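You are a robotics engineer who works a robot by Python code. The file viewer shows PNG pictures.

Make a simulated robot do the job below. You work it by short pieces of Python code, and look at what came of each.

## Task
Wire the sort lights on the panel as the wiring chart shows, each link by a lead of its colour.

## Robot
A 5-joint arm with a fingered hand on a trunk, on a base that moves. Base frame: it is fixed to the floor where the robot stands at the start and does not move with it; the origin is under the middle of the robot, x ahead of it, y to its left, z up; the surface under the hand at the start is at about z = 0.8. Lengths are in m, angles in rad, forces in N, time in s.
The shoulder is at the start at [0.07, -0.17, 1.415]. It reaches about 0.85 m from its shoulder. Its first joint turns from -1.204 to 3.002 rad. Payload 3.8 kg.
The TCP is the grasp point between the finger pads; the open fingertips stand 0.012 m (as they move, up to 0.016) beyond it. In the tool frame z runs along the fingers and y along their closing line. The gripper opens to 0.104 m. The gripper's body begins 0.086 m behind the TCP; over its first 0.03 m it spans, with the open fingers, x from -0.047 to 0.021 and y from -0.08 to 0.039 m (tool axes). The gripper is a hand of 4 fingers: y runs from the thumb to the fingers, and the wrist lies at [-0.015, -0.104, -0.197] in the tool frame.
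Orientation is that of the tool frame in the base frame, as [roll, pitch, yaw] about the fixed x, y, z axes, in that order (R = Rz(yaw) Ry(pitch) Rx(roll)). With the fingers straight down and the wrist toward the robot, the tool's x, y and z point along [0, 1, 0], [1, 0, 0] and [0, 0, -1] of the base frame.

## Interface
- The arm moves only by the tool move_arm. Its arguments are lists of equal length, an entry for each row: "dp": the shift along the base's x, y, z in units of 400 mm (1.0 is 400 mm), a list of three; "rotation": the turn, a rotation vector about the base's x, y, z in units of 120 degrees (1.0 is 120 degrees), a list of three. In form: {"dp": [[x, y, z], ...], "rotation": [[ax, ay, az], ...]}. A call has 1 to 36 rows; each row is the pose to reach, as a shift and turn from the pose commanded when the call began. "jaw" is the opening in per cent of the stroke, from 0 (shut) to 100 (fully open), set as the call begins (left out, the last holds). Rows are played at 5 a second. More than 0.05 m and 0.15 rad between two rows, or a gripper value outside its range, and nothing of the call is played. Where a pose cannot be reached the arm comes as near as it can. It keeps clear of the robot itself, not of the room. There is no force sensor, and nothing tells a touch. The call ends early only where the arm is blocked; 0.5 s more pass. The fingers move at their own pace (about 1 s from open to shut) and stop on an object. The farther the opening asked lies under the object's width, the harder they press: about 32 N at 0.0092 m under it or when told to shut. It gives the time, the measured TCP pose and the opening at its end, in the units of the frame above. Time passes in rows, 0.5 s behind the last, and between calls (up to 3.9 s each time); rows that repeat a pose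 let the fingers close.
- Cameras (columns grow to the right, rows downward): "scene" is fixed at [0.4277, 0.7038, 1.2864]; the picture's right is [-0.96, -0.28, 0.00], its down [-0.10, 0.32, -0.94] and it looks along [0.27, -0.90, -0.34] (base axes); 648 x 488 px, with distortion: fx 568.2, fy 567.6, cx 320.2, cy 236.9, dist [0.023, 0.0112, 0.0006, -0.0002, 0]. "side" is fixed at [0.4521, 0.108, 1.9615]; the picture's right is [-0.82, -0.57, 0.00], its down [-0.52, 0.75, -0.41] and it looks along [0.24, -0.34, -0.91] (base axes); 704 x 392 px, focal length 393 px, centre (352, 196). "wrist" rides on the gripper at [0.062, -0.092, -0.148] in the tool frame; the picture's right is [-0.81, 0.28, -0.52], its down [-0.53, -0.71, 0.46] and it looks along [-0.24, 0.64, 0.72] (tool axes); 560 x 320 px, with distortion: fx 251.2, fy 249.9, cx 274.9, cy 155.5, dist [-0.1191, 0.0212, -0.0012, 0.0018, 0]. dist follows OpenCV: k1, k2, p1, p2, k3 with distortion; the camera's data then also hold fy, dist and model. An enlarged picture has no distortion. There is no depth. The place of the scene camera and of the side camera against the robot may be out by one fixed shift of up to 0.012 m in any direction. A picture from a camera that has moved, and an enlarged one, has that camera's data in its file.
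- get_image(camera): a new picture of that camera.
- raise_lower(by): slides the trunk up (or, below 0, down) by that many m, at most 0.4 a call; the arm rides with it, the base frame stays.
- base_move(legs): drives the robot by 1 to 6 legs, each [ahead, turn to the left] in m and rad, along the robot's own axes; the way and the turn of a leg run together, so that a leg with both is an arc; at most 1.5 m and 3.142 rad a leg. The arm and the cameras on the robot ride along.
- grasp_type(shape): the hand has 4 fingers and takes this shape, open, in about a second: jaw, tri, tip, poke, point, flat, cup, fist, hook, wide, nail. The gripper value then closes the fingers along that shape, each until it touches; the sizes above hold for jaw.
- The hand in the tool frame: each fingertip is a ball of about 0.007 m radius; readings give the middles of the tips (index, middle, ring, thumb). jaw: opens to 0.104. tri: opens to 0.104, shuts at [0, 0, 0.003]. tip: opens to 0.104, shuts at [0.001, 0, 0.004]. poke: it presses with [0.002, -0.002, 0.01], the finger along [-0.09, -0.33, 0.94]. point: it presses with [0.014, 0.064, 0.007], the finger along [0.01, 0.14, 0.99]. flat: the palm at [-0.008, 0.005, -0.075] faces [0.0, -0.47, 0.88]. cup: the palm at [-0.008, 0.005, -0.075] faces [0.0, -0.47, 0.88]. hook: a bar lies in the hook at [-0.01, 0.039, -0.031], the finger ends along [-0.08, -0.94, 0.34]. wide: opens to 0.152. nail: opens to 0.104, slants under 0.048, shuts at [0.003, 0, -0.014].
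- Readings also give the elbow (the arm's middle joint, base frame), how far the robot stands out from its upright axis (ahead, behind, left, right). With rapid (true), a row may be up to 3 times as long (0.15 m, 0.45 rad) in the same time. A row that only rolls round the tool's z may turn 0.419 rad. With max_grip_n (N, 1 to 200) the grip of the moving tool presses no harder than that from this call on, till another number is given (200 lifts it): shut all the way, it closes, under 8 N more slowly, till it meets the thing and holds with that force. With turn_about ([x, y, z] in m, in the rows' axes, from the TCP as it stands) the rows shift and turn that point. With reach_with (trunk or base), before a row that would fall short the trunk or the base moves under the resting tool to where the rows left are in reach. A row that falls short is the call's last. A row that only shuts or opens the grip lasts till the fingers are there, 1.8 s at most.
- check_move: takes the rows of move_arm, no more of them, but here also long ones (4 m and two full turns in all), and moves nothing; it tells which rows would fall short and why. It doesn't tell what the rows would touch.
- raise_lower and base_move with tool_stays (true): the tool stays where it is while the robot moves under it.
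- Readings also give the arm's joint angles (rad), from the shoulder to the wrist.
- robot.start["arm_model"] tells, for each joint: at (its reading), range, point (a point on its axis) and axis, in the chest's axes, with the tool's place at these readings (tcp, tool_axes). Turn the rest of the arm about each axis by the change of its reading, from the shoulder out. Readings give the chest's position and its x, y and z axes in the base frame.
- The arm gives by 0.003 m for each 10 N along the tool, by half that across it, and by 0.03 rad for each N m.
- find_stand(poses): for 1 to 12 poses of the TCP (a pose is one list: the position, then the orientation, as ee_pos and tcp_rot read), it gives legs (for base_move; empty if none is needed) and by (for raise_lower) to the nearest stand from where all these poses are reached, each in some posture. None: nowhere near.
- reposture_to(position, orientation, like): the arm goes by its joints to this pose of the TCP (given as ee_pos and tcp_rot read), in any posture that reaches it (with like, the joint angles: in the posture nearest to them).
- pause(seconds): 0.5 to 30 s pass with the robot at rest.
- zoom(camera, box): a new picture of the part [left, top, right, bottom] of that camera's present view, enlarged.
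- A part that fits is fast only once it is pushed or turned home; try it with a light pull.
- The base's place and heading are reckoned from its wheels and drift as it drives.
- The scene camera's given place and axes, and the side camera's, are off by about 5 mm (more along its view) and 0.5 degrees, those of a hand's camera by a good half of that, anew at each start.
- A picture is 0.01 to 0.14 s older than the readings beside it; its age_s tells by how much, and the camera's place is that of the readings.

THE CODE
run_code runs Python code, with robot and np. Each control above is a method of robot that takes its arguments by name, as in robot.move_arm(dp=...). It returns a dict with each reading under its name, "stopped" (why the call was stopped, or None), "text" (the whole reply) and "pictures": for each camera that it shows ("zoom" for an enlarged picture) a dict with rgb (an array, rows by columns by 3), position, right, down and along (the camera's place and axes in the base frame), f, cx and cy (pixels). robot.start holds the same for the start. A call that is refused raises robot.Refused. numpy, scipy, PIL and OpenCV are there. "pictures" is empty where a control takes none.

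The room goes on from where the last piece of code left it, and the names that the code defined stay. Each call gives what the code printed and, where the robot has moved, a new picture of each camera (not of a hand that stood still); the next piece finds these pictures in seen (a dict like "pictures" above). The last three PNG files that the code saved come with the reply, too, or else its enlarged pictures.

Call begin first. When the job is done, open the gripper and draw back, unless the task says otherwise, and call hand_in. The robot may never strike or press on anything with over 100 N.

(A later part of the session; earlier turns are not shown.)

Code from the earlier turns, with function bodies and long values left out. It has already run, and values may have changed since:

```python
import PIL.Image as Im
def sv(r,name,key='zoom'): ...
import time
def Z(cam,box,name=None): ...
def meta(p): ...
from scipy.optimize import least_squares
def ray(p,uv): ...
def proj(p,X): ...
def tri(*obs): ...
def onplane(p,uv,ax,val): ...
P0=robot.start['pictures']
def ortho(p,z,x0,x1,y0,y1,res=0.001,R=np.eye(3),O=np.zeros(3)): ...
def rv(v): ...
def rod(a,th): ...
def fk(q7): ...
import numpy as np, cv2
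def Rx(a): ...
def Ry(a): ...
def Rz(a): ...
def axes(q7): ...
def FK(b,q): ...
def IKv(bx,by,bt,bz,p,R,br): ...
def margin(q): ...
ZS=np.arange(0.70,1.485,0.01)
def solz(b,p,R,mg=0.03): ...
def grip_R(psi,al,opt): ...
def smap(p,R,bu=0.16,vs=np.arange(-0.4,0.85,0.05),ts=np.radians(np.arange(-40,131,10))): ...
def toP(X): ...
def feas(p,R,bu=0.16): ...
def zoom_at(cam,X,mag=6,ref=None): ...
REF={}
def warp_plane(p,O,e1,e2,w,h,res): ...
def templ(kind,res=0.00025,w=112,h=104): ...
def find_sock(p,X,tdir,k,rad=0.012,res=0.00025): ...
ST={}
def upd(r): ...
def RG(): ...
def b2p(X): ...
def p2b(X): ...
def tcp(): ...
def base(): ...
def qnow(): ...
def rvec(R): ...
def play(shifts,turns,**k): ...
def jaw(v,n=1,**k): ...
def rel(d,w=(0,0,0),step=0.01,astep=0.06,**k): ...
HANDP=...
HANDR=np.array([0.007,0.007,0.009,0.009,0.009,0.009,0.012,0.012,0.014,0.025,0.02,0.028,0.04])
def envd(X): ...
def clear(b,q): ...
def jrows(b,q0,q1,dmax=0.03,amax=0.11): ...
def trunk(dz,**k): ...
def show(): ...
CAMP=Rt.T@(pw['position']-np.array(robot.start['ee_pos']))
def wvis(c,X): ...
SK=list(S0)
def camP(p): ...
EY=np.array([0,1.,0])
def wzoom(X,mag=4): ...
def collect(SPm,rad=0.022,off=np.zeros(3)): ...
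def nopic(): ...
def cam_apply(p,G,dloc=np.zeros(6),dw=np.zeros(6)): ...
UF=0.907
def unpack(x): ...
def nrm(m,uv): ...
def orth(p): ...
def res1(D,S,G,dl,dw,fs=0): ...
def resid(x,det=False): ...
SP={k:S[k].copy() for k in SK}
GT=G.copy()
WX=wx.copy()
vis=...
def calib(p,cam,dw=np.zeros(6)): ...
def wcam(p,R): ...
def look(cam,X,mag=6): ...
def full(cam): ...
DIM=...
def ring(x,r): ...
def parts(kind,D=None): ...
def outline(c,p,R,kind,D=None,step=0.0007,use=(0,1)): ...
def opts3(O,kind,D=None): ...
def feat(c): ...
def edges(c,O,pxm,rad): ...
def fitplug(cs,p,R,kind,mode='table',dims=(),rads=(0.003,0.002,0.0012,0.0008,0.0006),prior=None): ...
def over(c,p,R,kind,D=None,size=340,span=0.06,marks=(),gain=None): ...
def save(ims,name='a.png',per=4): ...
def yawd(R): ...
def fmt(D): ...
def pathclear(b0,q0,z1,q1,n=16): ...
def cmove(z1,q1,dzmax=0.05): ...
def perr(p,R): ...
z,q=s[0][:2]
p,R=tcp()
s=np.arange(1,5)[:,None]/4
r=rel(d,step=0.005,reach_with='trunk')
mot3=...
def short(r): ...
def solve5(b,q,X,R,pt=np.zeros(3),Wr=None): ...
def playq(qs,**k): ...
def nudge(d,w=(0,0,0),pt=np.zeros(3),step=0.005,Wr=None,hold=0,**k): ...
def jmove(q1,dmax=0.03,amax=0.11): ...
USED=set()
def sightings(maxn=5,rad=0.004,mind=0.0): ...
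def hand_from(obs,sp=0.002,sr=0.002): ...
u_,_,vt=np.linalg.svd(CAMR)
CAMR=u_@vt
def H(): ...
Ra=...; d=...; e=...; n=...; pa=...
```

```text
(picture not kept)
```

```python
plan=r'''
PC=np.array([0.0007,0,0.0035]);GB=0.017;GH=0.0015
def grasp_pose(p,psi,al,opt=-1,gb=GB,gh=GH):
    R=grip_R(psi,al,opt);c=np.array([p[0]-gb*np.cos(psi),p[1]-gb*np.sin(psi),p[2]+gh]);return c-R@PC,R
def drift(b,p,R,br,d=(1,0,0)):
    r=[IKv(b[0],b[1],b[2],b[3],p+s*0.0075*np.array(d),R,br)[1] for s in(-1,1)];return abs(np.degrees(r[1]-r[0]))
def solz_grid(BU,BV,BT,p,R):
    """vectorised: list of (index, z, q, branch)"""
    out=[]
    for br in(0,1):
        q,res,E=IKv(BU[:,None],BV[:,None],BT[:,None],ZS[None,:],p,R,br)
        i,j=np.where((res[:,:-1]*res[:,1:]<=0)&(np.abs(res[:,:-1]-res[:,1:])<0.3))
        z=ZS[j]+0.01*res[i,j]/(res[i,j]-res[i,j+1]);qq,rr,EE=IKv(BU[i],BV[i],BT[i],z,p,R,br)
        ok=(margin(qq)>0.06)&(qq[:,2]>0.45)&(EE[:,2]>0.9)&(EE[:,1]>-0.62)
        out+=[(i[k],z[k],qq[k],br) for k in np.where(ok)[0]]
    return out
def mk_grid(us=(0.10,0.14,0.18),vs=np.arange(-0.36,0.7,0.03),ts=np.radians(np.arange(-30,121,5))):
    return np.array([(u,v,t) for u in us for v in vs for t in ts])
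def cost_at(Gd,p,R,ins):
    C=np.full(len(Gd),np.inf);sol={}
    for i,z,q,br in solz_grid(Gd[:,0],Gd[:,1],Gd[:,2],p,R):
        c=max(0,0.25-margin(q))*8+max(0,0.8-q[2])*3+max(0,z-1.43)*15+max(0,1.0-z)*5
        if ins:
            b=np.r_[Gd[i],z];d=drift(b,p,R,br);l=max(drift(b,p,R,br,(0,1,0)),drift(b,p,R,br,(0,0,1)))
            if not np.isfinite(d+l): continue
            c+=0.7*d+0.15*l
        else: c+=max(0,0.2-abs(q[1]-np.pi/2))*4
        if c<C[i]: C[i]=c;sol[i]=(z,q,br)
    return C,sol
def stands(pp,psi,sock,als=(35,40,45,50),opt=-1,Gd=None,top=6,wmove=0.5):
    Gd=mk_grid() if Gd is None else Gd;b=base();Gd=np.vstack([Gd,b[:3]]);out=[]
    for al in als:
        a=np.radians(al);C=np.zeros(len(Gd));s1=s2=None
        if pp is not None: C1,s1=cost_at(Gd,*grasp_pose(pp,psi,a,opt),False);C=C+C1
        if sock is not None: C2,s2=cost_at(Gd,*grasp_pose(SP[sock]-[0.006,0,0],0,a,opt),True);C=C+C2
        for i in np.where(np.isfinite(C))[0]:
            c=C[i]+wmove*(np.hypot(*(Gd[i,:2]-b[:2]))*2+abs(Gd[i,2]-b[2]))+(0.2*np.abs(s1[i][1]-s2[i][1]).max() if s1 and s2 else 0)
            out.append((c,al,Gd[i],s1[i] if s1 else None,s2[i] if s2 else None,i==len(Gd)-1))
    out.sort(key=lambda x:x[0]);res=[]
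    for x in out:
        if len(res)>=top and not x[5]: continue
        if any(s is not None and clear(np.r_[x[2],s[0]],s[1])<-0.0005 for s in x[3:5]): continue
        if not x[5] and any(abs(y[2][1]-x[2][1])<0.05 and abs(y[2][2]-x[2][2])<0.1 and abs(y[1]-x[1])<6 for y in res): continue
        res.append(x);t='%.2f al %d stand %.2f %.2f %.0f%s'%(x[0],x[1],x[2][0],x[2][1],np.degrees(x[2][2]),' (here)' if x[5] else '')
        if x[3]: t+=' | pick z %.2f q %s'%(x[3][0],x[3][1].round(2))
        if x[4]: t+=' | plug z %.2f q %s drift %.1f'%(x[4][0],x[4][1].round(2),drift(np.r_[x[2],x[4][0]],*grasp_pose(SP[sock]-[0.006,0,0],0,np.radians(x[1]),opt),x[4][2]))
        print(t)
    return res
def topview(p=None,x0=0.45,x1=0.95,y0=-0.72,y1=0.5,res=0.001,z=0.807,name='a.png'):
    p=p or full('side');im=ortho(p,z,x0,x1,y0,y1,res)
    for x in np.arange(np.ceil(x0*10)/10,x1,0.1):
        r=int((x1-x)/res);im[r:r+1,::6]=(255,255,0);cv2.putText(im,'%.1f'%x,(0,r),0,.4,(255,255,0))
    for y in np.arange(np.ceil(y0*10)/10,y1,0.1):
        c=int((y1-y)/res);im[::6,c:c+1]=(255,255,0);cv2.putText(im,'%.1f'%y,(c,12),0,.4,(255,255,0))
    if name: Im.fromarray(im).save(name)
    return im
def locate(cs,x,y,yaw,kind,span=0.008,dy=8):
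    """coarse search on the table, then the fit"""
    best=[]
    for c in cs:
        if '_g' not in c:
            F=cv2.GaussianBlur(feat(c),(0,0),1.2);c['_g']=(cv2.Sobel(F,cv2.CV_32F,1,0)/8,cv2.Sobel(F,cv2.CV_32F,0,1)/8)
    g=np.arange(-span,span+1e-6,0.0007);DX=np.array([(a,b,0) for a in g for b in g]);p=np.array([x,y,0.807])
    for a in np.arange(-dy,dy+.1,4):
        R=Rz(np.radians(yaw+a));sc=0
        for c in cs:
            O,pxm=outline(c,p,R,kind,step=0.0012);sh=proj(c,p+DX)-proj(c,p);X=(O[None,:,4]+sh[:,0:1]).astype(np.float32);Y=(O[None,:,5]+sh[:,1:2]).astype(np.float32)
            gx,gy=[cv2.remap(G_,X,Y,cv2.INTER_LINEAR) for G_ in c['_g']];v=np.linalg.norm(gx*O[None,:,6:7]+gy*O[None,:,7:8],axis=2)
            sc=sc+np.sqrt(np.minimum(v,8)).mean(1)
        i=sc.argmax();best.append((sc[i],p+DX[i],R))
    _,p,R=max(best,key=lambda t:t[0]);p,R,D,q=fitplug(cs,p,R,kind,'table',rads=(0.0015,0.001,0.0007,0.0006));return p,R,q
'''
exec(plan)
side0=calib(P0['side'],'side');topview(side0,name='b.png')
ims=[];BL=[]
for x,y in((0.838,0.130),(0.805,0.160)):
    cs=[look('scene',[x,y,0.807]),look('wrist',[x,y,0.807],3)]
    p,R,q=locate(cs,x,y,52,'usb',0.012);print(p,yawd(R),q);ims+=[over(c,p,R,'usb') for c in cs];BL.append((p,R))
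save(ims)
```

```text
[0.8443 0.1433 0.807 ] 58.645578578862704 [0.59, 0.72]
[0.8068 0.1667 0.807 ] 58.83361503800467 [0.85, 0.5]
at 88 s; pictures: b.png, a.png
```

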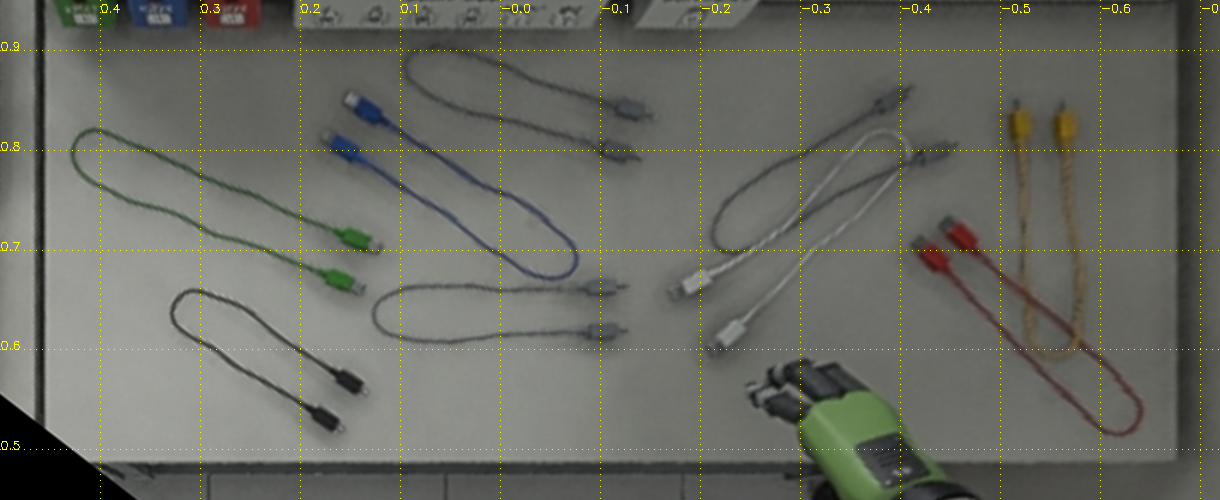

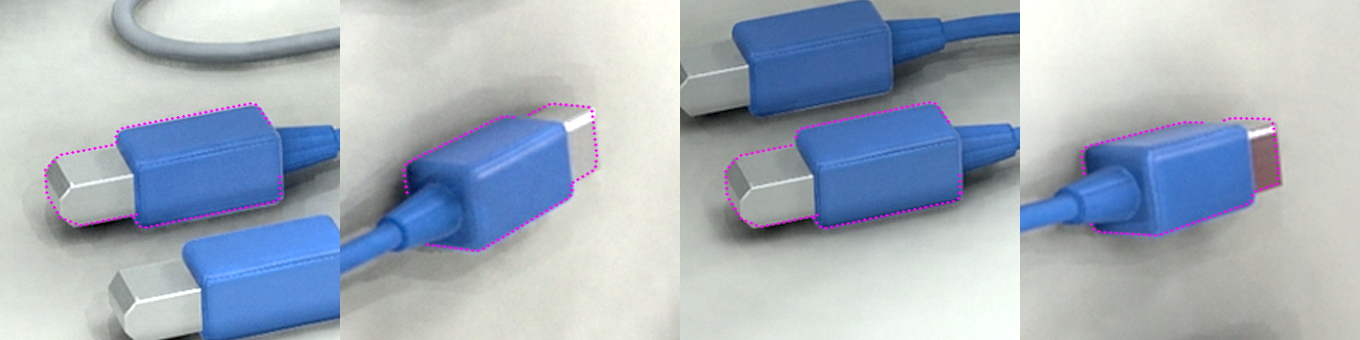

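```python
vis=vis.replace("b*(D['pw']/2-e),c*(D['ph']/2-e)","b*D['pw']/2,c*(D['ph']/2-e)")
_D={k:dict(v) for k,v in DIM.items()};exec(vis);DIM=_D;DIM['usb'].update(ch=0.002)
t0=time.time()
for p,R in BL:
    print(p);res=stands(p,np.radians(yawd(R)),'H1')
print(time.time()-t0)
for k in ('H1','EA','BAT','LB_hub','LA_hub','BEEPER'):
    print(k);stands(None,0,k,top=3,wmove=0.1)
```

```text
[0.8443 0.1433 0.807 ]
1.28 al 50 stand 0.18 -0.06 55 | pick z 1.00 q [-0.49  1.85  1.51  0.79  0.31] | plug z 1.05 q [-0.69  2.3   1.86 -0.5   1.3 ] drift 0.8
1.42 al 50 stand 0.18 -0.15 65 | pick z 1.04 q [-0.53  1.77  1.45  0.69  0.32] | plug z 1.09 q [-0.85  2.29  1.73 -0.57  1.42] drift 0.7
1.45 al 50 stand 0.18 0.00 50 | pick z 1.01 q [-0.51  1.85  1.5   0.87  0.26] | plug z 1.04 q [-0.6   2.23  1.92 -0.46  1.18] drift 1.0
1.76 al 50 stand 0.18 0.06 65 | pick z 1.21 q [-0.78  1.35  1.1   1.05 -0.17] | plug z 1.43 q [-0.19  0.71  1.03  0.06 -0.26] drift 1.8
1.83 al 50 stand 0.18 -0.15 80 | pick z 1.21 q [-0.66  1.33  1.13  0.79  0.  ] | plug z 1.31 q [-0.19  0.93  1.35 -0.45  0.05] drift 1.3
1.84 al 50 stand 0.18 -0.21 85 | pick z 1.20 q [-0.62  1.34  1.09  0.76  0.06] | plug z 1.33 q [-0.06  0.86  1.16 -0.42 -0.02] drift 1.3
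[0.8068 0.1667 0.807 ]
1.25 al 50 stand 0.18 -0.06 55 | pick z 1.01 q [-0.49  1.85  1.67  0.64  0.31] | plug z 1.05 q [-0.69  2.3   1.86 -0.5   1.3 ] drift 0.8
1.37 al 50 stand 0.18 -0.15 65 | pick z 1.04 q [-0.51  1.79  1.6   0.54  0.34] | plug z 1.09 q [-0.85  2.29  1.73 -0.57  1.42] drift 0.7
1.41 al 40 stand 0.18 -0.06 55 | pick z 0.99 q [-0.52  2.01  1.6   0.75  0.52] | plug z 1.07 q [-0.73  2.3   1.76 -0.29  1.42] drift 1.0
1.42 al 50 stand 0.18 0.00 50 | pick z 1.03 q [-0.52  1.84  1.66  0.71  0.24] | plug z 1.04 q [-0.6   2.23  1.92 -0.46  1.18] drift 1.0
1.50 al 40 stand 0.18 -0.15 65 | pick z 1.02 q [-0.56  1.94  1.53  0.66  0.55] | plug z 1.11 q [-0.86  2.28  1.62 -0.34  1.52] drift 0.9
1.55 al 40 stand 0.18 0.00 50 | pick z 1.01 q [-0.55  1.99  1.61  0.79  0.43] | plug z 1.06 q [-0.66  2.25  1.81 -0.25  1.31] drift 1.2
10.365699529647827
H1
0.85 al 50 stand 0.18 -0.15 65 | plug z 1.09 q [-0.85  2.29  1.73 -0.57  1.42] drift 0.7
0.86 al 50 stand 0.18 -0.06 55 | plug z 1.05 q [-0.69  2.3   1.86 -0.5   1.3 ] drift 0.8
0.95 al 50 stand 0.18 -0.18 75 | plug z 1.14 q [-0.84  2.02  1.68 -0.61  1.26] drift 0.7
5.58 al 50 stand 0.12 0.14 55 (here) | plug z 1.22 q [-0.51  1.36  1.52 -0.11  0.35] drift 6.6
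EA
0.79 al 50 stand 0.18 0.12 60 | plug z 1.07 q [-0.77  2.31  1.8  -0.54  1.38] drift 0.7
0.84 al 50 stand 0.18 0.06 70 | plug z 1.12 q [-0.86  2.18  1.69 -0.59  1.37] drift 0.7
0.87 al 50 stand 0.18 0.18 55 | plug z 1.05 q [-0.67  2.25  1.88 -0.51  1.25] drift 0.8
1.88 al 50 stand 0.12 0.14 55 (here) | plug z 1.00 q [-0.73  2.43  1.57 -0.24  1.44] drift 1.1
1.97 al 45 stand 0.12 0.14 55 (here) | plug z 1.00 q [-0.74  2.43  1.51 -0.11  1.49] drift 1.2
2.09 al 40 stand 0.12 0.14 55 (here) | plug z 1.00 q [-0.75  2.44  1.43  0.02  1.55] drift 1.3
2.31 al 35 stand 0.12 0.14 55 (here) | plug z 0.99 q [-0.75  2.45  1.35  0.17  1.61] drift 1.5
BAT
1.04 al 50 stand 0.18 -0.36 50 | plug z 1.03 q [-0.61  2.28  1.91 -0.45  1.23] drift 0.9
1.18 al 40 stand 0.18 -0.36 50 | plug z 1.06 q [-0.66  2.3   1.8  -0.24  1.35] drift 1.1
1.34 al 50 stand 0.18 -0.30 45 | plug z 1.02 q [-0.54  2.21  1.95 -0.38  1.11] drift 1.3
LB_hub
0.53 al 50 stand 0.18 -0.30 80 | plug z 1.00 q [ 1.44  0.58  0.84 -1.27 -1.02] drift 0.1
0.69 al 45 stand 0.18 -0.27 70 | plug z 1.00 q [ 1.53  0.4   0.72 -1.29 -1.01] drift 0.0
0.80 al 45 stand 0.18 -0.24 60 | plug z 1.01 q [ 1.5   0.22  0.74 -1.27 -1.01] drift 0.5
3.00 al 45 stand 0.12 0.14 55 (here) | plug z 1.27 q [-0.64  1.88  1.65 -0.2   0.94] drift 3.4
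3.37 al 50 stand 0.12 0.14 55 (here) | plug z 1.26 q [-0.59  1.83  1.7  -0.29  0.82] drift 3.6
LA_hub
0.48 al 50 stand 0.18 -0.18 80 | plug z 1.03 q [ 1.39  0.57  0.81 -1.2  -0.99] drift 0.0
0.67 al 50 stand 0.18 -0.12 70 | plug z 0.99 q [ 1.42  0.41  0.94 -1.34 -1.03] drift 0.4
0.79 al 50 stand 0.18 0.12 60 | plug z 1.23 q [-0.77  2.31  1.8  -0.54  1.37] drift 0.7
1.83 al 50 stand 0.12 0.14 55 (here) | plug z 1.16 q [-0.73  2.42  1.57 -0.24  1.43] drift 1.1
1.93 al 45 stand 0.12 0.14 55 (here) | plug z 1.17 q [-0.74  2.43  1.51 -0.12  1.49] drift 1.2
2.05 al 40 stand 0.12 0.14 55 (here) | plug z 1.16 q [-0.75  2.43  1.44  0.02  1.54] drift 1.3
2.24 al 35 stand 0.12 0.14 55 (here) | plug z 1.16 q [-0.75  2.44  1.36  0.17  1.6 ] drift 1.5
BEEPER
1.04 al 50 stand 0.18 -0.36 50 | plug z 1.19 q [-0.61  2.28  1.91 -0.45  1.23] drift 0.9
1.18 al 40 stand 0.18 -0.36 50 | plug z 1.22 q [-0.66  2.3   1.8  -0.24  1.35] drift 1.1
1.34 al 50 stand 0.18 -0.30 45 | plug z 1.18 q [-0.54  2.21  1.95 -0.38  1.11] drift 1.3
at 88 s; pictures: none, as the robot has not moved
```

```python
QT=np.array([-0.55,1.3,2.33,-1.55,1.4])
b=base();print(pathclear(b,qnow(),b[3],QT));jmove(QT);show()
TRES=0.00025;TV0,TZ0=0.47,1.125;TW,THh=2840,1240
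def tex_pts():
    v=TV0-np.arange(TW)*TRES;z=TZ0-np.arange(THh)*TRES
    return np.stack(np.broadcast_arrays(UF,v[None,:],z[:,None]),-1)
TP=tex_pts()
def add_tex(acc,wt,c,mask=None):
    uv=proj(c,TP).astype(np.float32);h,w=c['rgb'].shape[:2]
    m=np.clip(np.minimum(np.minimum(uv[...,0],w-1-uv[...,0]),np.minimum(uv[...,1],h-1-uv[...,1]))/40,0,1)
    acc+=cv2.remap(np.asarray(c['rgb']).astype(np.uint8),uv[...,0],uv[...,1],cv2.INTER_CUBIC)*m[...,None];wt+=m
acc=np.zeros((THh,TW,3));wt=np.zeros((THh,TW))
for k in SK: add_tex(acc,wt,calib(REF[k,'scene'],'scene'))
TEX=(acc/np.maximum(wt,1e-6)[...,None]).astype(np.uint8)
im=cv2.resize(TEX,None,fx=.5,fy=.5,interpolation=cv2.INTER_AREA);im=np.clip(im*1.8,0,255).astype(np.uint8)
Im.fromarray(im).save('a.png')
```

```text
0.06664060773660509
tcp [0.7078 0.1683 1.1179] base [0.1216 0.1368 1.4387] hd 54.9 q [-0.553  1.3    2.332 -1.548  1.4  ] w 0.0149
at 91 s; pictures: scene, wrist, side, a.png
```

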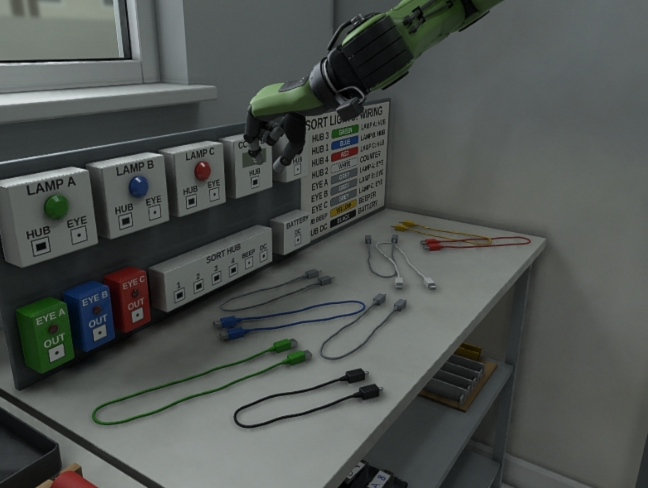

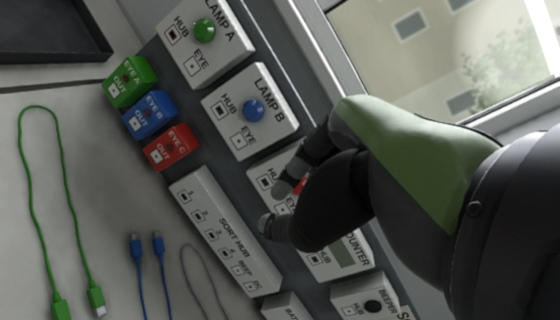

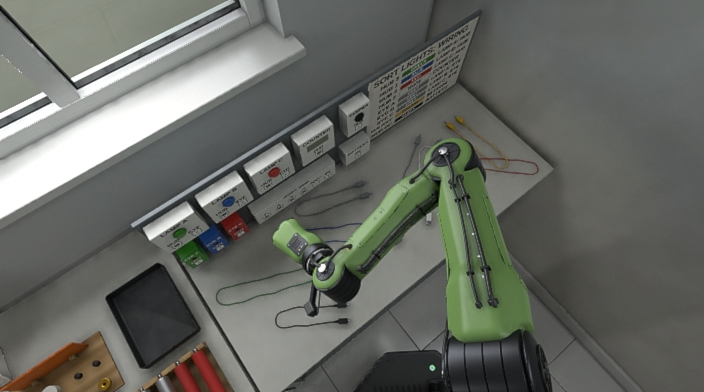

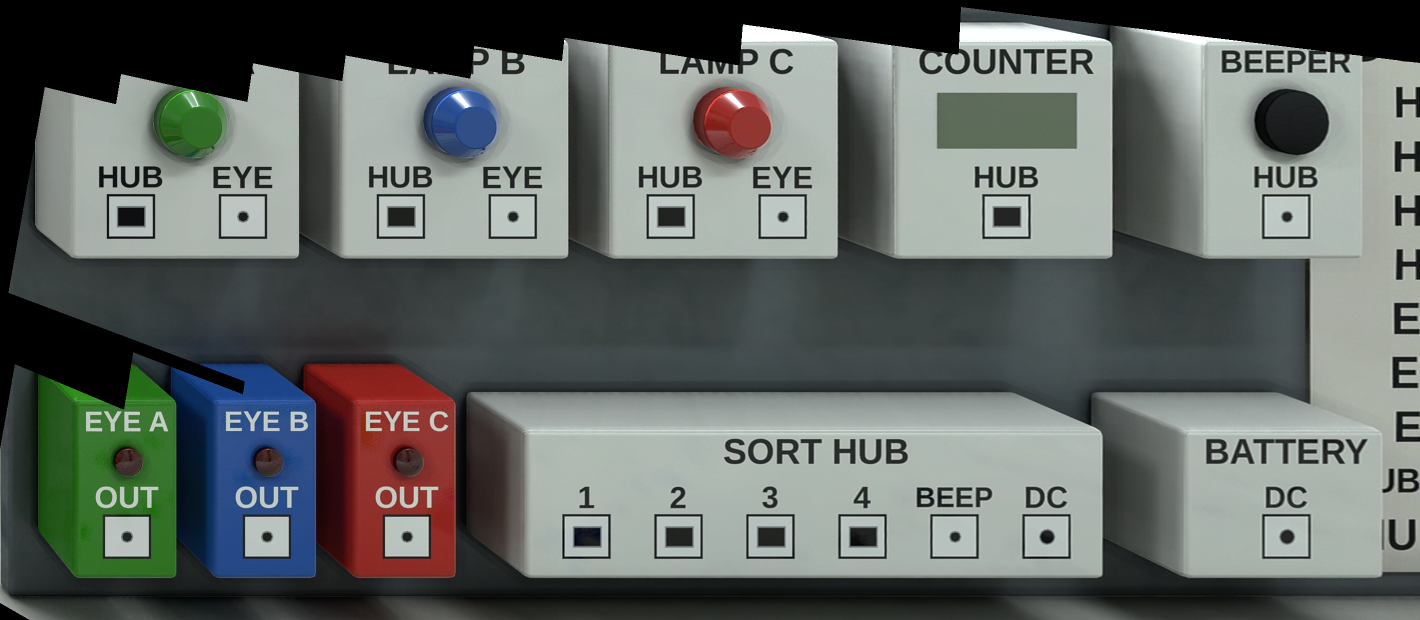

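```python
for X in ([UF,0.377,1.09],[UF,0.24,1.09],[UF,0.107,1.09],[UF,0.39,0.915],[UF,0.32,0.915]):
    c=look('scene',X);a2=np.zeros_like(acc);w2=np.zeros_like(wt);add_tex(a2,w2,c);w2[:,int((TV0-0.06)/TRES):]=0;a2[w2==0]=0;acc+=a2;wt+=w2
TEX=(acc/np.maximum(wt,1e-6)[...,None]).astype(np.uint8)
LM={}
for k in SK: LM['l_'+k]=(SP[k]+[0,0,0.0198],0.016 if k in('H1','H2','H3','H4') else 0.04 if k=='HBEEP' else 0.034,0.0135)
for k,v,z,w in(('LA',.377,1.094,.07),('LB',.2417,1.094,.07),('LC',.107,1.094,.07),('CN',-.033,1.094,.09),('BE',-.173,1.094,.066),('EA',.4066,.914,.044),('EB',.3366,.914,.044),('EC',.2666,.914,.044),('SO',.084,.899,.052),('HU',.035,.899,.044),('BA',-.173,.899,.084)):
    LM['t_'+k]=(np.array([UF,v,z]),w,0.0155)
loc_src=r'''
def lm_patch(k,res=0.00025):
    X,w,h=LM[k];W_,H_=int(w/res),int(h/res)
    return cv2.getRectSubPix(TEX.min(2).astype(np.float32),(W_,H_),(float((TV0-X[1])/TRES),float((TZ0-X[2])/TRES)))
LMP={k:lm_patch(k) for k in LM}
def lmpos(k): return LM[k][0] if k in LM else SP[k]
def find_lm(p,k,rad,off=np.zeros(3),res=0.00025):
    X=lmpos(k)+off
    if k not in LM: return find_sock(p,X,EY,k,rad)
    T=LMP[k];n=int(rad/res);g=warp_plane(p,X,-EY,[0,0,-1],T.shape[1]+2*n,T.shape[0]+2*n,res).min(2).astype(np.float32)
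    c=cv2.matchTemplate(g,T,cv2.TM_CCOEFF_NORMED);i,j=np.unravel_index(np.argmax(c[1:-1,1:-1]),(2*n-1,2*n-1));i+=1;j+=1
    sub=lambda a,b,c_:0.5*(a-c_)/(a-2*b+c_-1e-12)
    Xn=X-EY*(j-n+sub(c[i,j-1],c[i,j],c[i,j+1]))*res-np.array([0,0,1])*(i-n+sub(c[i-1,j],c[i,j],c[i+1,j]))*res
    return proj(p,Xn),c[i,j],Xn
def sightings(maxn=3,rad=0.004,mag=None,spread=False,thr=0.8):
    c=wcam(*tcp());ks=[]
    for k in list(LM)+[k for k in SK if k not in USED]:
        d=lmpos(k)-c['position']
        if wvis(c,lmpos(k))[0] and d[0]/np.linalg.norm(d)>0.3: ks.append(k)
    dist=lambda k:np.linalg.norm(lmpos(k)-c['position']);ks.sort(key=dist);obs=[];done=[]
    for it in range(maxn):
        if not ks: break
        k0=max(ks,key=lambda k:min(np.linalg.norm(lmpos(k)-lmpos(j)) for j in done)/dist(k)**1.5) if spread and done else ks[0]
        z=look('wrist',lmpos(k0),mag or float(np.clip(dist(k0)*9,1.8,3.2)));done.append(k0)
        for k in list(ks):
            w,h=(LM[k][1:] if k in LM else (0.026,0.024))
            uv=proj(z,lmpos(k)+np.array([[0,a*w/2,b*h/2] for a in(-1,1) for b in(-1,1)]))
            if k==k0 or(uv.min()>6 and uv[:,0].max()<553 and uv[:,1].max()<313):
                ks.remove(k);uv,s,Xn=find_lm(z,k,rad)
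                if s>thr: obs.append((k,z,uv))
    return obs
def hand_from(obs,sp=0.003,sr=0.002,p_prior=None):
    z=obs[0][1];M0=np.array([z['right'],z['down'],z['along']]).T;c0=z['position'];X=np.array([lmpos(k) for k,_,_ in obs]);N=np.array([nrm(z_,uv) for _,z_,uv in obs])
    def f(x):
        c=(X-c0-x[:3])@(rv(x[3:])@M0);return np.r_[(c[:,:2]-N*c[:,2:]).ravel()/0.00008,x[:3]/sp,x[3:]/sr]
    o=least_squares(f,np.zeros(6),loss='soft_l1',x_scale=0.001);o=least_squares(f,o.x,loss='cauchy',x_scale=0.001);x=o.x
    R=rv(x[3:])@M0@rv(WX[3:]).T@CAMR.T;p=c0+x[:3]-R@CAMP-R@CAMR@WX[:3]
    e=np.linalg.norm(o.fun[:-6].reshape(-1,2),axis=1)*0.08
    return p,R,(int((e<0.3).sum()),len(e),round(float(np.median(e)),2))
def shift_GT(dp,dyaw,about):
    global GT
    t=Rz(dyaw)@(np.array([GT[0],GT[1],0])-about*[1,1,0])+about*[1,1,0]+dp
    GT=np.array([t[0],t[1],GT[2]+dyaw,GT[3]])
def loc(rad=0.02,n=4):
    obs=sightings(n,rad,spread=True,thr=0.72)
    if len(obs)<3: print('loc: too few',len(obs));return False
    p,R,e=hand_from(obs,np.array([0.03,0.03,0.002]),np.array([0.002,0.002,0.03]));p1,R1=tcp();w=rvec(R@R1.T)
    print('loc',e,'shift',np.round((p-p1)*1e3,1),np.round(np.degrees(w),2))
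    if e[0]<max(3,0.5*e[1]): print('loc: bad');return False
    shift_GT(p-p1,w[2],p1);return True
def legs_to(tgt,b=None):
    b=base() if b is None else b;d=np.array(tgt[:2])-b[:2];L=np.linalg.norm(d);wr=lambda a:(a+np.pi)%(2*np.pi)-np.pi
    if L<0.006: return [[0,wr(tgt[2]-b[2])]]
    opts=[]
    for s in(1,-1):
        h=np.arctan2(s*d[1],s*d[0]);opts.append([[0,wr(h-b[2])],[s*L,0],[0,wr(tgt[2]-h)]])
    for back in(0.08,0.15,0.25):
        m=b[:2]-back*np.array([np.cos(b[2]),np.sin(b[2])]);d2=np.array(tgt[:2])-m;h=np.arctan2(d2[1],d2[0])
        opts.append([[-back,0],[0,wr(h-b[2])],[np.linalg.norm(d2),0],[0,wr(tgt[2]-h)]])
    def cost(l):
        bb=b.copy();cl=1;q=qnow()
        for a,t in l:
            for i in range(8):
                bb[0]+=a/8*np.cos(bb[2]);bb[1]+=a/8*np.sin(bb[2]);bb[2]+=t/8;cl=min(cl,clear(bb,q),bb[1]+0.69-0.31+0.04,0.24-bb[0])
        return sum(abs(t)+abs(a) for a,t in l)+(100 if cl<0.045 else 0),cl
    l=min(opts,key=lambda l:cost(l)[0]);assert cost(l)[1]>=0.045,cost(l)
    return l
def drive(tgt):
    l=[[float(a),float(t)] for a,t in legs_to(tgt) if abs(a)+abs(t)>0.002];print('legs',np.round(l,3).tolist())
    r=upd(robot.base_move(legs=l))
    if r['stopped']: print('STOPPED',r['stopped'])
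    return not r['stopped']
'''
exec(loc_src)
t0=time.time();print(GT);loc();print(GT,time.time()-t0)
drive([0.15,-0.06,np.radians(55)]);show();loc();loc(0.004);show();nopic()
```

```text
[ 0.0001 -0.0008  0.316   0.    ]
loc (25, 25, 0.04) shift [ 1.4 -1.  -1.3] [-0.16 -0.07  0.  ]
[ 0.0014 -0.0018  0.316   0.    ] 3.4555437564849854
legs [[0.0, 0.749], [-0.198, 0.0], [0.0, -0.748]]
tcp [ 0.7343 -0.0272  1.117 ] base [ 0.147  -0.0588  1.439 ] hd 55.0 q [-0.562  1.312  2.334 -1.545  1.415] w 0.0149
loc (22, 22, 0.05) shift [1.2 0.  0.3] [-0.22 -0.03 -0.03]
loc (22, 22, 0.04) shift [-0.1 -0.1  0.3] [-0.21 -0.06  0.  ]
tcp [ 0.7353 -0.0273  1.117 ] base [ 0.148  -0.0585  1.439 ] hd 55.0 q [-0.562  1.312  2.334 -1.545  1.415] w 0.0149
at 96 s; pictures: scene, wrist, side, n.png
```

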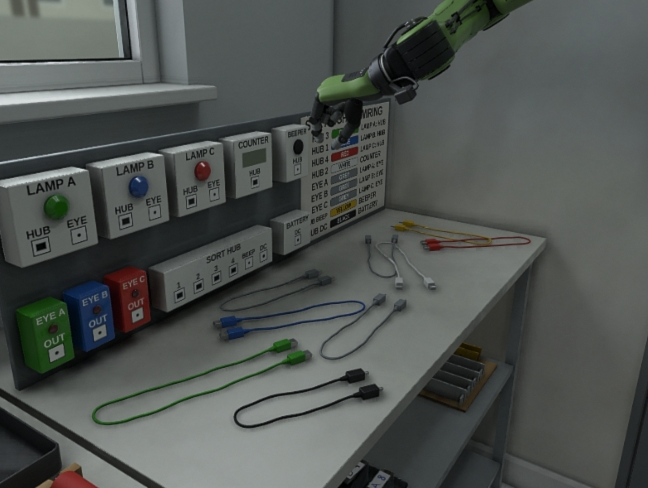

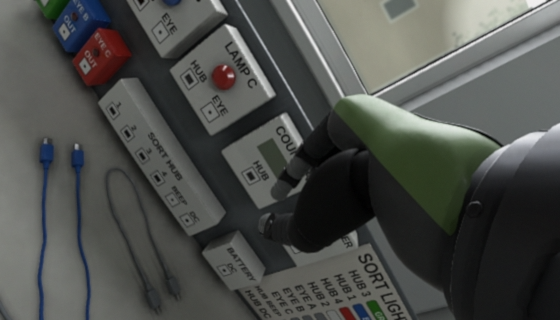

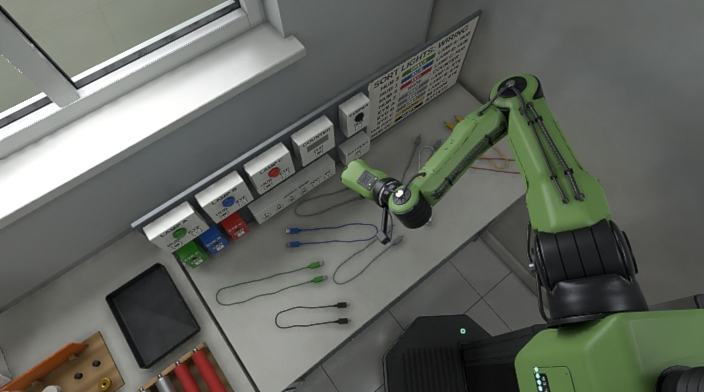

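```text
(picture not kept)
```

```python
pl2=r'''
def clearT(b,q):
    """clearance in transit: also from plugs on the table and in the sockets"""
    p,R,_=FK(b,q);X=p+HANDP@R.T
    return min(clear(b,q),(X[:,2]-HANDR).min()-0.815,(0.87-X[:,0]-HANDR+np.maximum(0,X[:,2]-1.12)+np.maximum(0,-0.25-X[:,1])).min())
def segclear(b,c0,c1,n=14):
    return np.array([clearT(np.r_[b[:3],c0[0]+(c1[0]-c0[0])*s],c0[1:]+(c1[1:]-c0[1:])*s) for s in np.linspace(0,1,n)])
def seglen(b,c0,c1):
    P=np.array([FK(np.r_[b[:3],c0[0]+(c1[0]-c0[0])*s],c0[1:]+(c1[1:]-c0[1:])*s)[0] for s in np.linspace(0,1,8)])
    return np.linalg.norm(np.diff(P,axis=0),axis=1).sum(),P
def route(z1,q1,need=0.025,tether=None,seed=0):
    b=base();c0=np.r_[b[3],qnow()];c1=np.r_[z1,q1];rng=np.random.default_rng(seed)
    e0=min(need,clearT(b,c0[1:]))-0.002;e1=min(need,clearT(np.r_[b[:3],z1],c1[1:]))-0.002
    def ok(cs):
        cl=np.concatenate([segclear(b,cs[i],cs[i+1]) for i in range(len(cs)-1)]);s=np.linspace(0,1,len(cl))
        if (cl<np.minimum(need,np.minimum(e0+0.1*s,e1+0.1*(1-s)))).any(): return False
        if tether is not None and max(np.linalg.norm(seglen(b,cs[i],cs[i+1])[1]-tether[0],axis=1).max() for i in range(len(cs)-1))>tether[1]: return False
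        return True
    if ok([c0,c1]): return [c1]
    cand=[]
    for i in range(400):
        m=c0+(c1-c0)*rng.uniform(0.2,0.8)+rng.normal(size=6)*np.array([0.1,.25,.25,.25,.25,.25])*rng.uniform(0.2,1.2)
        if margin(m[1:])<0.08 or m[0]>1.48: continue
        cand.append((seglen(b,c0,m)[0]+seglen(b,m,c1)[0]+0.05*(np.linalg.norm(m-c0)+np.linalg.norm(m-c1)),m))
    for _,m in sorted(cand,key=lambda t:t[0]):
        if ok([c0,m,c1]): return [m,c1]
    raise RuntimeError('no route')
def go(z1,q1,dry=False,dzmax=0.03,**k):
    rt=route(z1,q1,**k);b=base();c=np.r_[b[3],qnow()]
    if dry:
        for c1 in rt: print(c1,'\n',seglen(b,c,c1)[1].T.round(2));c=c1
        return True
    for c1 in rt:
        if not cmove(c1[0],c1[1:],dzmax): return False
    return True
def best_cfg(p,R,near=None,mg=0.05):
    s=[x for x in solz(base()[:3],p,R,mg) if x[3][2]>0.88]
    if not s: raise RuntimeError('no solution')
    if near is None: return min(s,key=lambda x:drift(np.r_[base()[:3],x[0]],p,R,x[2]))[:2]
    return min(s,key=lambda x:np.abs(x[1]-near).max())[:2]
'''
exec(pl2)
upd(robot.base_move(legs=[[0.04,0]]));loc(0.008)
p,R=BL[0];psi=np.radians(yawd(R));AL=np.radians(48)
stands(p,psi,'H1',als=(45,48,50),Gd=np.zeros((0,3)))
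gp,gR=grasp_pose(p,psi,AL);z,q=best_cfg(gp,gR);print(z,q,clear(np.r_[base()[:3],z],q),FK(np.r_[base()[:3],z],q)[2])
go(z+0.09,q,dry=True)
```

```text
loc (22, 22, 0.04) shift [ 2.6  0.5 -0.9] [-0.27 -0.03 -0.  ]
1.35 al 48 stand 0.17 -0.02 55 (here) | pick z 1.05 q [-0.58  1.79  1.43  0.85  0.23] | plug z 1.07 q [-0.66  2.13  1.86 -0.46  1.15] drift 1.0
1.37 al 50 stand 0.17 -0.02 55 (here) | pick z 1.05 q [-0.57  1.76  1.44  0.84  0.19] | plug z 1.07 q [-0.64  2.12  1.88 -0.49  1.12] drift 1.0
0.7015580360515223 [-0.1238  2.197   1.1094  1.369   0.8101] -0.06368359064334445 (array([ 0.3515, -0.0639,  0.7016]), array([ 0.6079, -0.1775,  0.8954]), array([ 0.8525, -0.0441,  0.9545]))
[1.0008 0.115  1.9827 1.9547 0.7031 0.8448] 
 [[0.76 0.79 0.8  0.79 0.76 0.73 0.69 0.66]
 [0.01 0.09 0.15 0.21 0.24 0.26 0.25 0.23]
 [1.12 1.1  1.09 1.08 1.08 1.08 1.06 1.04]]
[ 0.7916 -0.1238  2.197   1.1094  1.369   0.8101] 
 [[0.66 0.69 0.72 0.75 0.78 0.8  0.82 0.83]
 [0.23 0.22 0.21 0.2  0.18 0.16 0.14 0.13]
 [1.04 1.02 1.   0.97 0.95 0.93 0.92 0.9 ]]
at 98 s; pictures: scene, wrist, side, 289_zoom.png, 290_zoom.png, 291_zoom.png
```

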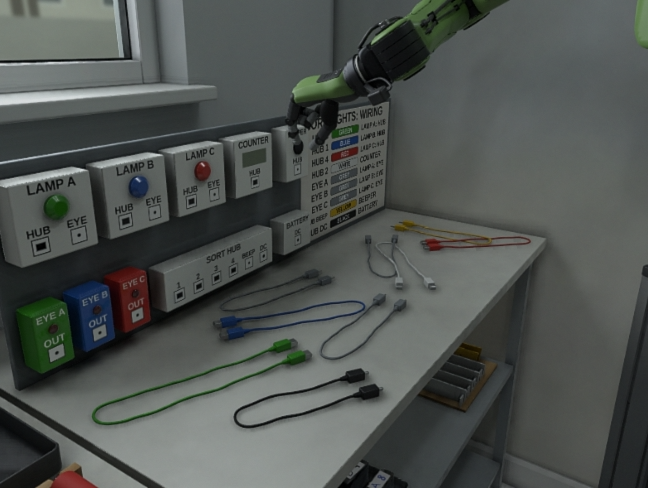

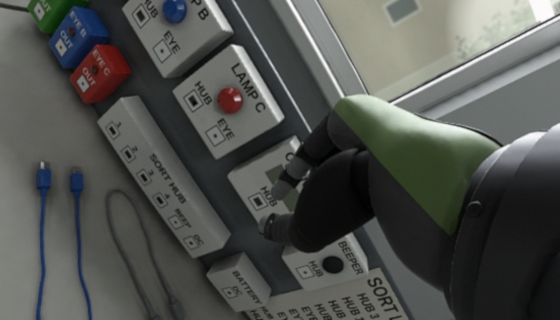

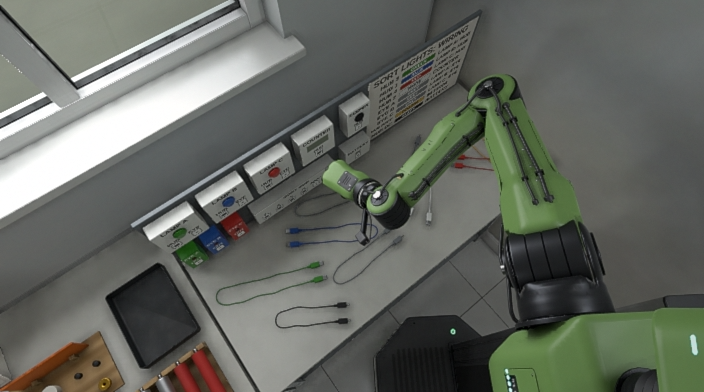

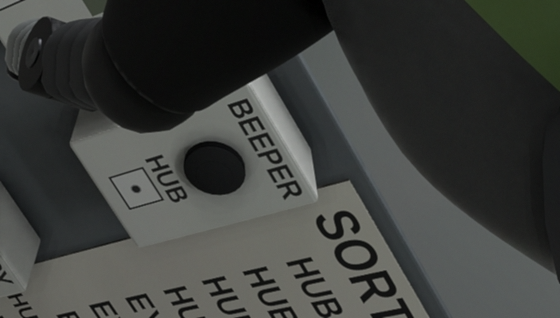

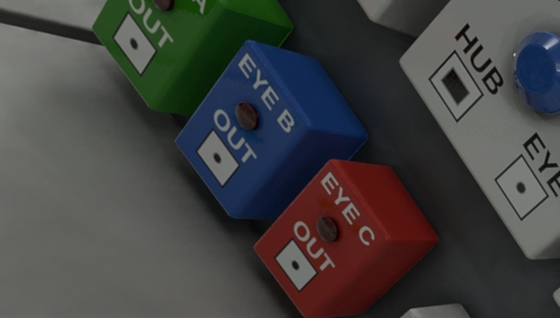

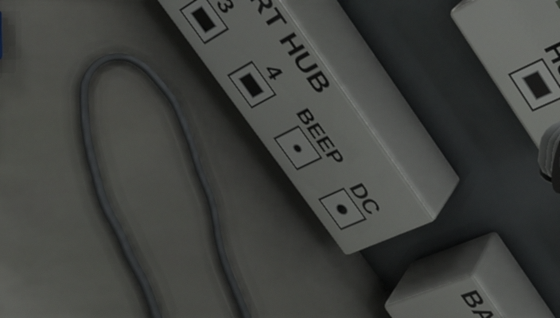

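```python
pl3=r'''
BOX=np.array([[[0.486,-0.67,0],[1.2,1.5,0.80]],[[0.905,-0.213,0.996],[0.97,0.433,1.106]],[[0.905,0.24,0.83],[0.97,0.433,0.928]],[[0.905,-0.222,0.83],[0.97,0.207,0.912]],[[0.945,-0.69,0],[0.97,0.47,1.125]],[[0.486,0.5,0],[1.2,1.5,0.9]]]+[[[0.893,v-0.017,1.046],[0.91,v+0.017,1.082]] for v in(0.377,0.2417,0.107,-0.173)])
def envd(X):
    X=np.asarray(X);d=np.maximum(np.maximum(BOX[:,0]-X[...,None,:],X[...,None,:]-BOX[:,1]),0)
    return np.minimum(np.minimum(np.linalg.norm(d,axis=-1).min(-1),1.1-X[...,0]),X[...,1]+0.69)
def clear(b,q):
    p,R,(S,E,W)=FK(b,q);s=np.linspace(0,1,5)[:,None]
    return min((envd(p+HANDP@R.T)-HANDR).min(),(envd(S+s*(E-S))-0.07).min(),(envd(E+s[:4]*(W-E))-0.058).min(),envd(W)-0.057)
def best_cfg(p,R,near=None,mg=0.05):
    b=base()[:3];s=[x for x in solz(b,p,R,mg) if x[3][2]>0.88 and x[0]>0.93 and clear(np.r_[b,x[0]],x[1])>-0.001]
    if not s: raise RuntimeError('no solution')
    if near is None: return min(s,key=lambda x:drift(np.r_[b,x[0]],p,R,x[2]))[:2]
    return min(s,key=lambda x:np.abs(x[1]-near).max())[:2]
def armclear(b,q):
    p,R,(S,E,W)=FK(b,q);s=np.linspace(0,1,5)[:,None]
    return np.round([(envd(p+HANDP[2:]@R.T)-HANDR[2:]).min(),(envd(S+s*(E-S))-0.07).min(),(envd(E+s[:4]*(W-E))-0.058).min(),envd(W)-0.057],3)
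'''
exec(pl3)
z,q=best_cfg(gp,gR);b=base()[:3];print(z,q,armclear(np.r_[b,z],q),armclear(np.r_[b,z+0.02],q),FK(np.r_[b,z],q)[2])
z2,q2=best_cfg(gp+[-0.05,0,0.07],gR,q);print(z2,q2,armclear(np.r_[b,z2],q2))
go(z2,q2,dry=True)
```

```text
1.0501690327285227 [-0.5841  1.7872  1.4312  0.8521  0.2272] [0.022 0.163 0.043 0.01 ] [ 0.032  0.165  0.043 -0.   ] (array([ 0.3515, -0.0639,  1.0502]), array([ 0.6604, -0.201 ,  1.0946]), array([ 0.8525, -0.0441,  0.9545]))
1.182118326012183 [-0.663   1.696   1.6009  0.6691  0.1074] [0.074 0.195 0.081 0.046]
[ 1.1821 -0.663   1.696   1.6009  0.6691  0.1074] 
 [[0.76 0.78 0.8  0.81 0.81 0.81 0.8  0.78]
 [0.01 0.04 0.07 0.09 0.11 0.12 0.13 0.13]
 [1.12 1.07 1.02 0.98 0.95 0.92 0.9  0.88]]
at 98 s; pictures: none, as the robot has not moved
```

```python
jaw(26);go(z2,q2);show();print(perr(gp+[-0.05,0,0.07],gR),ST['fingertips'])
obs=sightings(3)
if len(obs)>=3:
    ph,Rh,e=hand_from(obs);print(e,perr(ph,Rh))
W=FK(base(),qnow())[2][2]
a=look('side',W,3);b_=look('scene',tcp()[0],3.5)
Im.fromarray(a['rgb']).save('a.png');Im.fromarray(b_['rgb']).save('b.png')
```

```text
tcp [0.7855 0.1274 0.8806] base [ 0.1729 -0.0232  1.1809] hd 55.0 q [-0.665  1.703  1.597  0.67   0.113] w 0.0264
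(array([ 1.2,  0.4, -0.8]), array([-0.42,  0.05,  0.  ])) [[0.0001, 0.0202, 0.0046], [-0.0094, -0.0039, -0.0469], [-0.0251, -0.0073, -0.0549], [0.0001, -0.0208, 0.0031]]
at 117 s; pictures: scene, wrist, side, a.png, b.png
```

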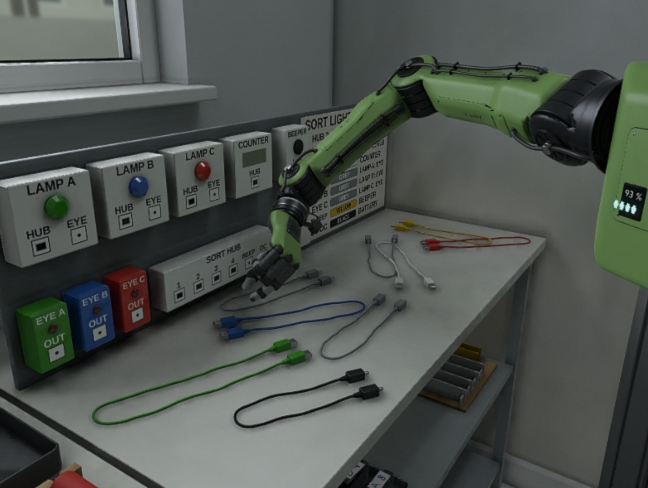

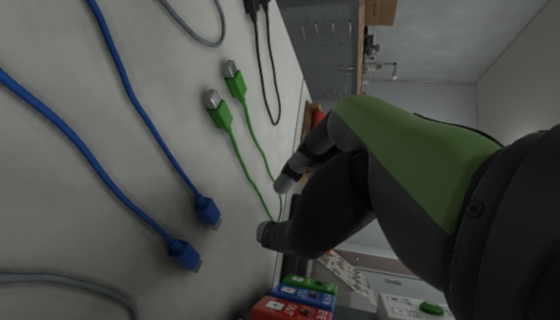

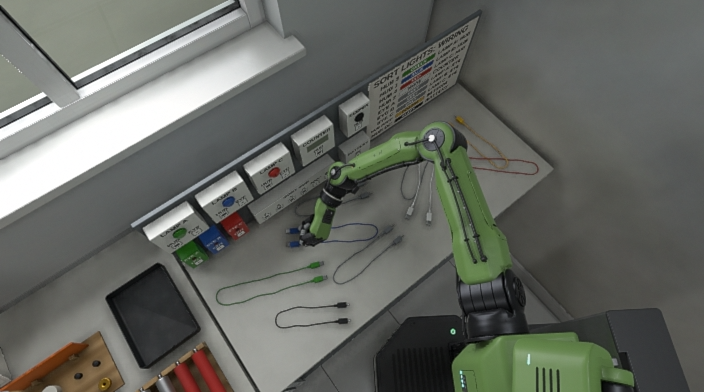

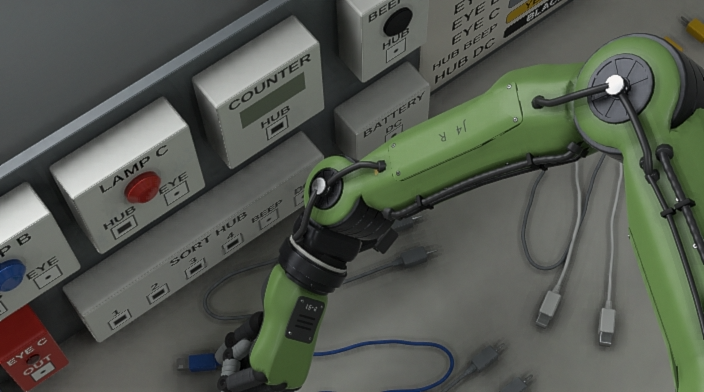

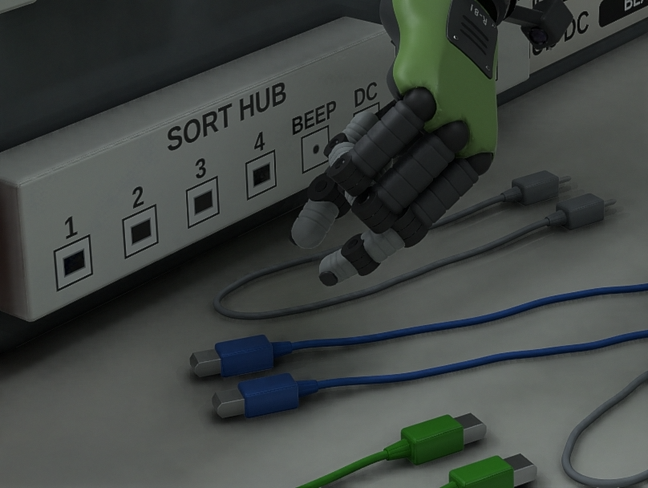

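```python
pk=r'''
def tips(p=None,R=None):
    if p is None: p,R=tcp()
    return p+np.array(ST['fingertips'])[[0,3]]@R.T
def over2(c,p,R,kind,tp=None,**k):
    im=over(c,p,R,kind,**k)
    if tp is not None:
        size=k.get('size',340);span=k.get('span',0.06);pxm=c['f']/((p-c['position'])@c['along']);s=size/(span*pxm);cen=proj(c,p-0.008*R[:,0])
        for X in tp:
            x=(proj(c,X)-cen)*s+size/2;r=0.007*c['f']/((X-c['position'])@c['along'])*s
            for a in np.linspace(0,2*np.pi,24,endpoint=False): cv2.circle(im,(int((x[0]+r*np.cos(a))*16),int((x[1]+r*np.sin(a))*16)),12,(0,255,255),-1,cv2.LINE_AA,4)
    return im
def hand_off(p,R,kind,mag=3):
    """how far the true hand is from its reading, by the wrist view of a plug at known pose p,R"""
    c=look('wrist',p-0.008*R[:,0],mag)
    p1,R1,q=locate([c],p[0],p[1],yawd(R),kind,0.005,0)
    p2,R2,D,q=fitplug([c],p1,R,kind,'pos',rads=(0.001,0.0006,0.0005),prior=lambda a,b:(a-p)/np.array([0.0015,0.0015,0.0007])*3)
    return p-p2,c,p2,q
def place_to(p,R,near=None,dzmax=0.012):
    z,q=best_cfg(p,R,qnow() if near is None else near);return cmove(z,q,dzmax)
'''
exec(pk)
place_to(gp+[0,0,0.02],gR);show();print(perr(gp+[0,0,0.02],gR))
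p,R=BL[0];off,cw,p2,q=hand_off(p,R,'usb');print(off*1e3,q)
tp=tips()+off
save([over2(cw,p2,R,'usb',tips(),span=0.08)]+[over2(look(c,p+[0,0,0.01]),p,R,'usb',tp,span=0.08) for c in('scene','side')])
```

```text
tcp [0.8354 0.127  0.8339] base [ 0.1722 -0.0235  1.0721] hd 55.0 q [-0.583  1.789  1.428  0.86   0.227] w 0.0264
(array([1.1, 0.1, 2.5]), array([0.02, 0.01, 0.28]))
[-2.3268  0.2025 -0.4331] [0.78]
at 131 s; pictures: scene, wrist, side, a.png
```

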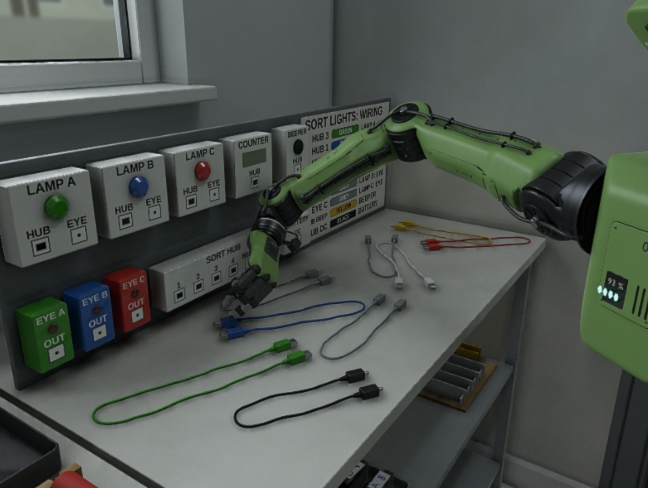

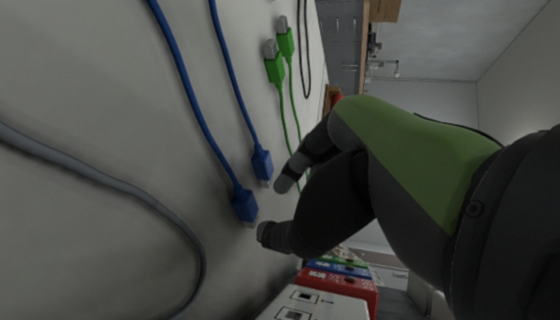

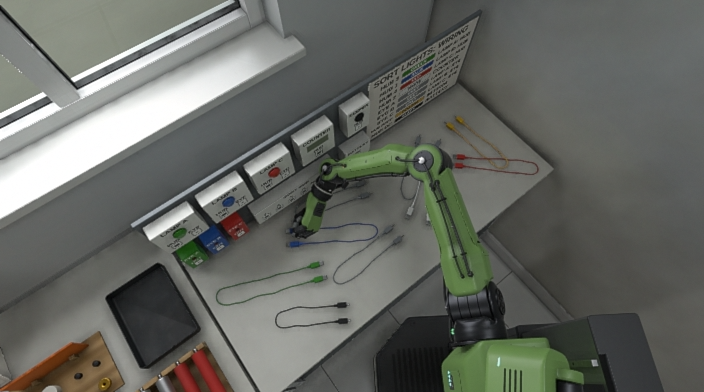

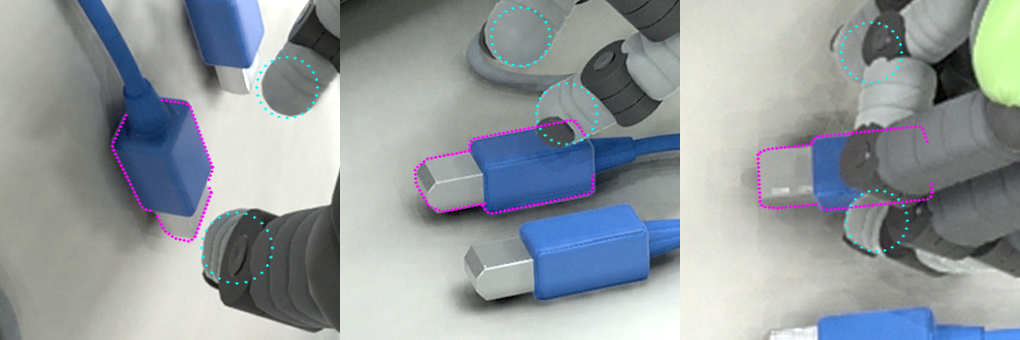

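```python
GH=0.002
gp,gR=grasp_pose(p,psi,AL,gh=GH)
e=gp-(tcp()[0]+off);print(e)
nudge([e[0],e[1],0]);trunk(e[2]+0.006)
off,cw,p2,q=hand_off(p,R,'usb');e=gp-(tcp()[0]+off);print(off*1e3,q,e*1e3)
nudge([e[0],e[1],0]);trunk(e[2])
off,cw,p2,q=hand_off(p,R,'usb');e=gp-(tcp()[0]+off);print(off*1e3,q,e*1e3,perr(gp,gR));tp=tips()+off;print(tp)
save([over2(cw,p2,R,'usb',tips(),span=0.08)]+[over2(look(c,p+[0,0,0.01]),p,R,'usb',tp,span=0.08) for c in('scene','side')])
```

```text
[ 0.0012 -0.0003 -0.0216]
[-2.2856 -5.0335  0.1227] [0.68] [ 0.4009  4.1621 -6.3606]
[-2.859   1.0563  0.5012] [0.6] [ 0.7021 -4.9619  1.261 ] (array([ 2.2,  3.9, -1.8]), array([-0.16, -0.73, -0.94]))
[[0.8176 0.1455 0.8078]
 [0.8524 0.1227 0.8087]]
at 134 s; pictures: scene, wrist, side, a.png
```

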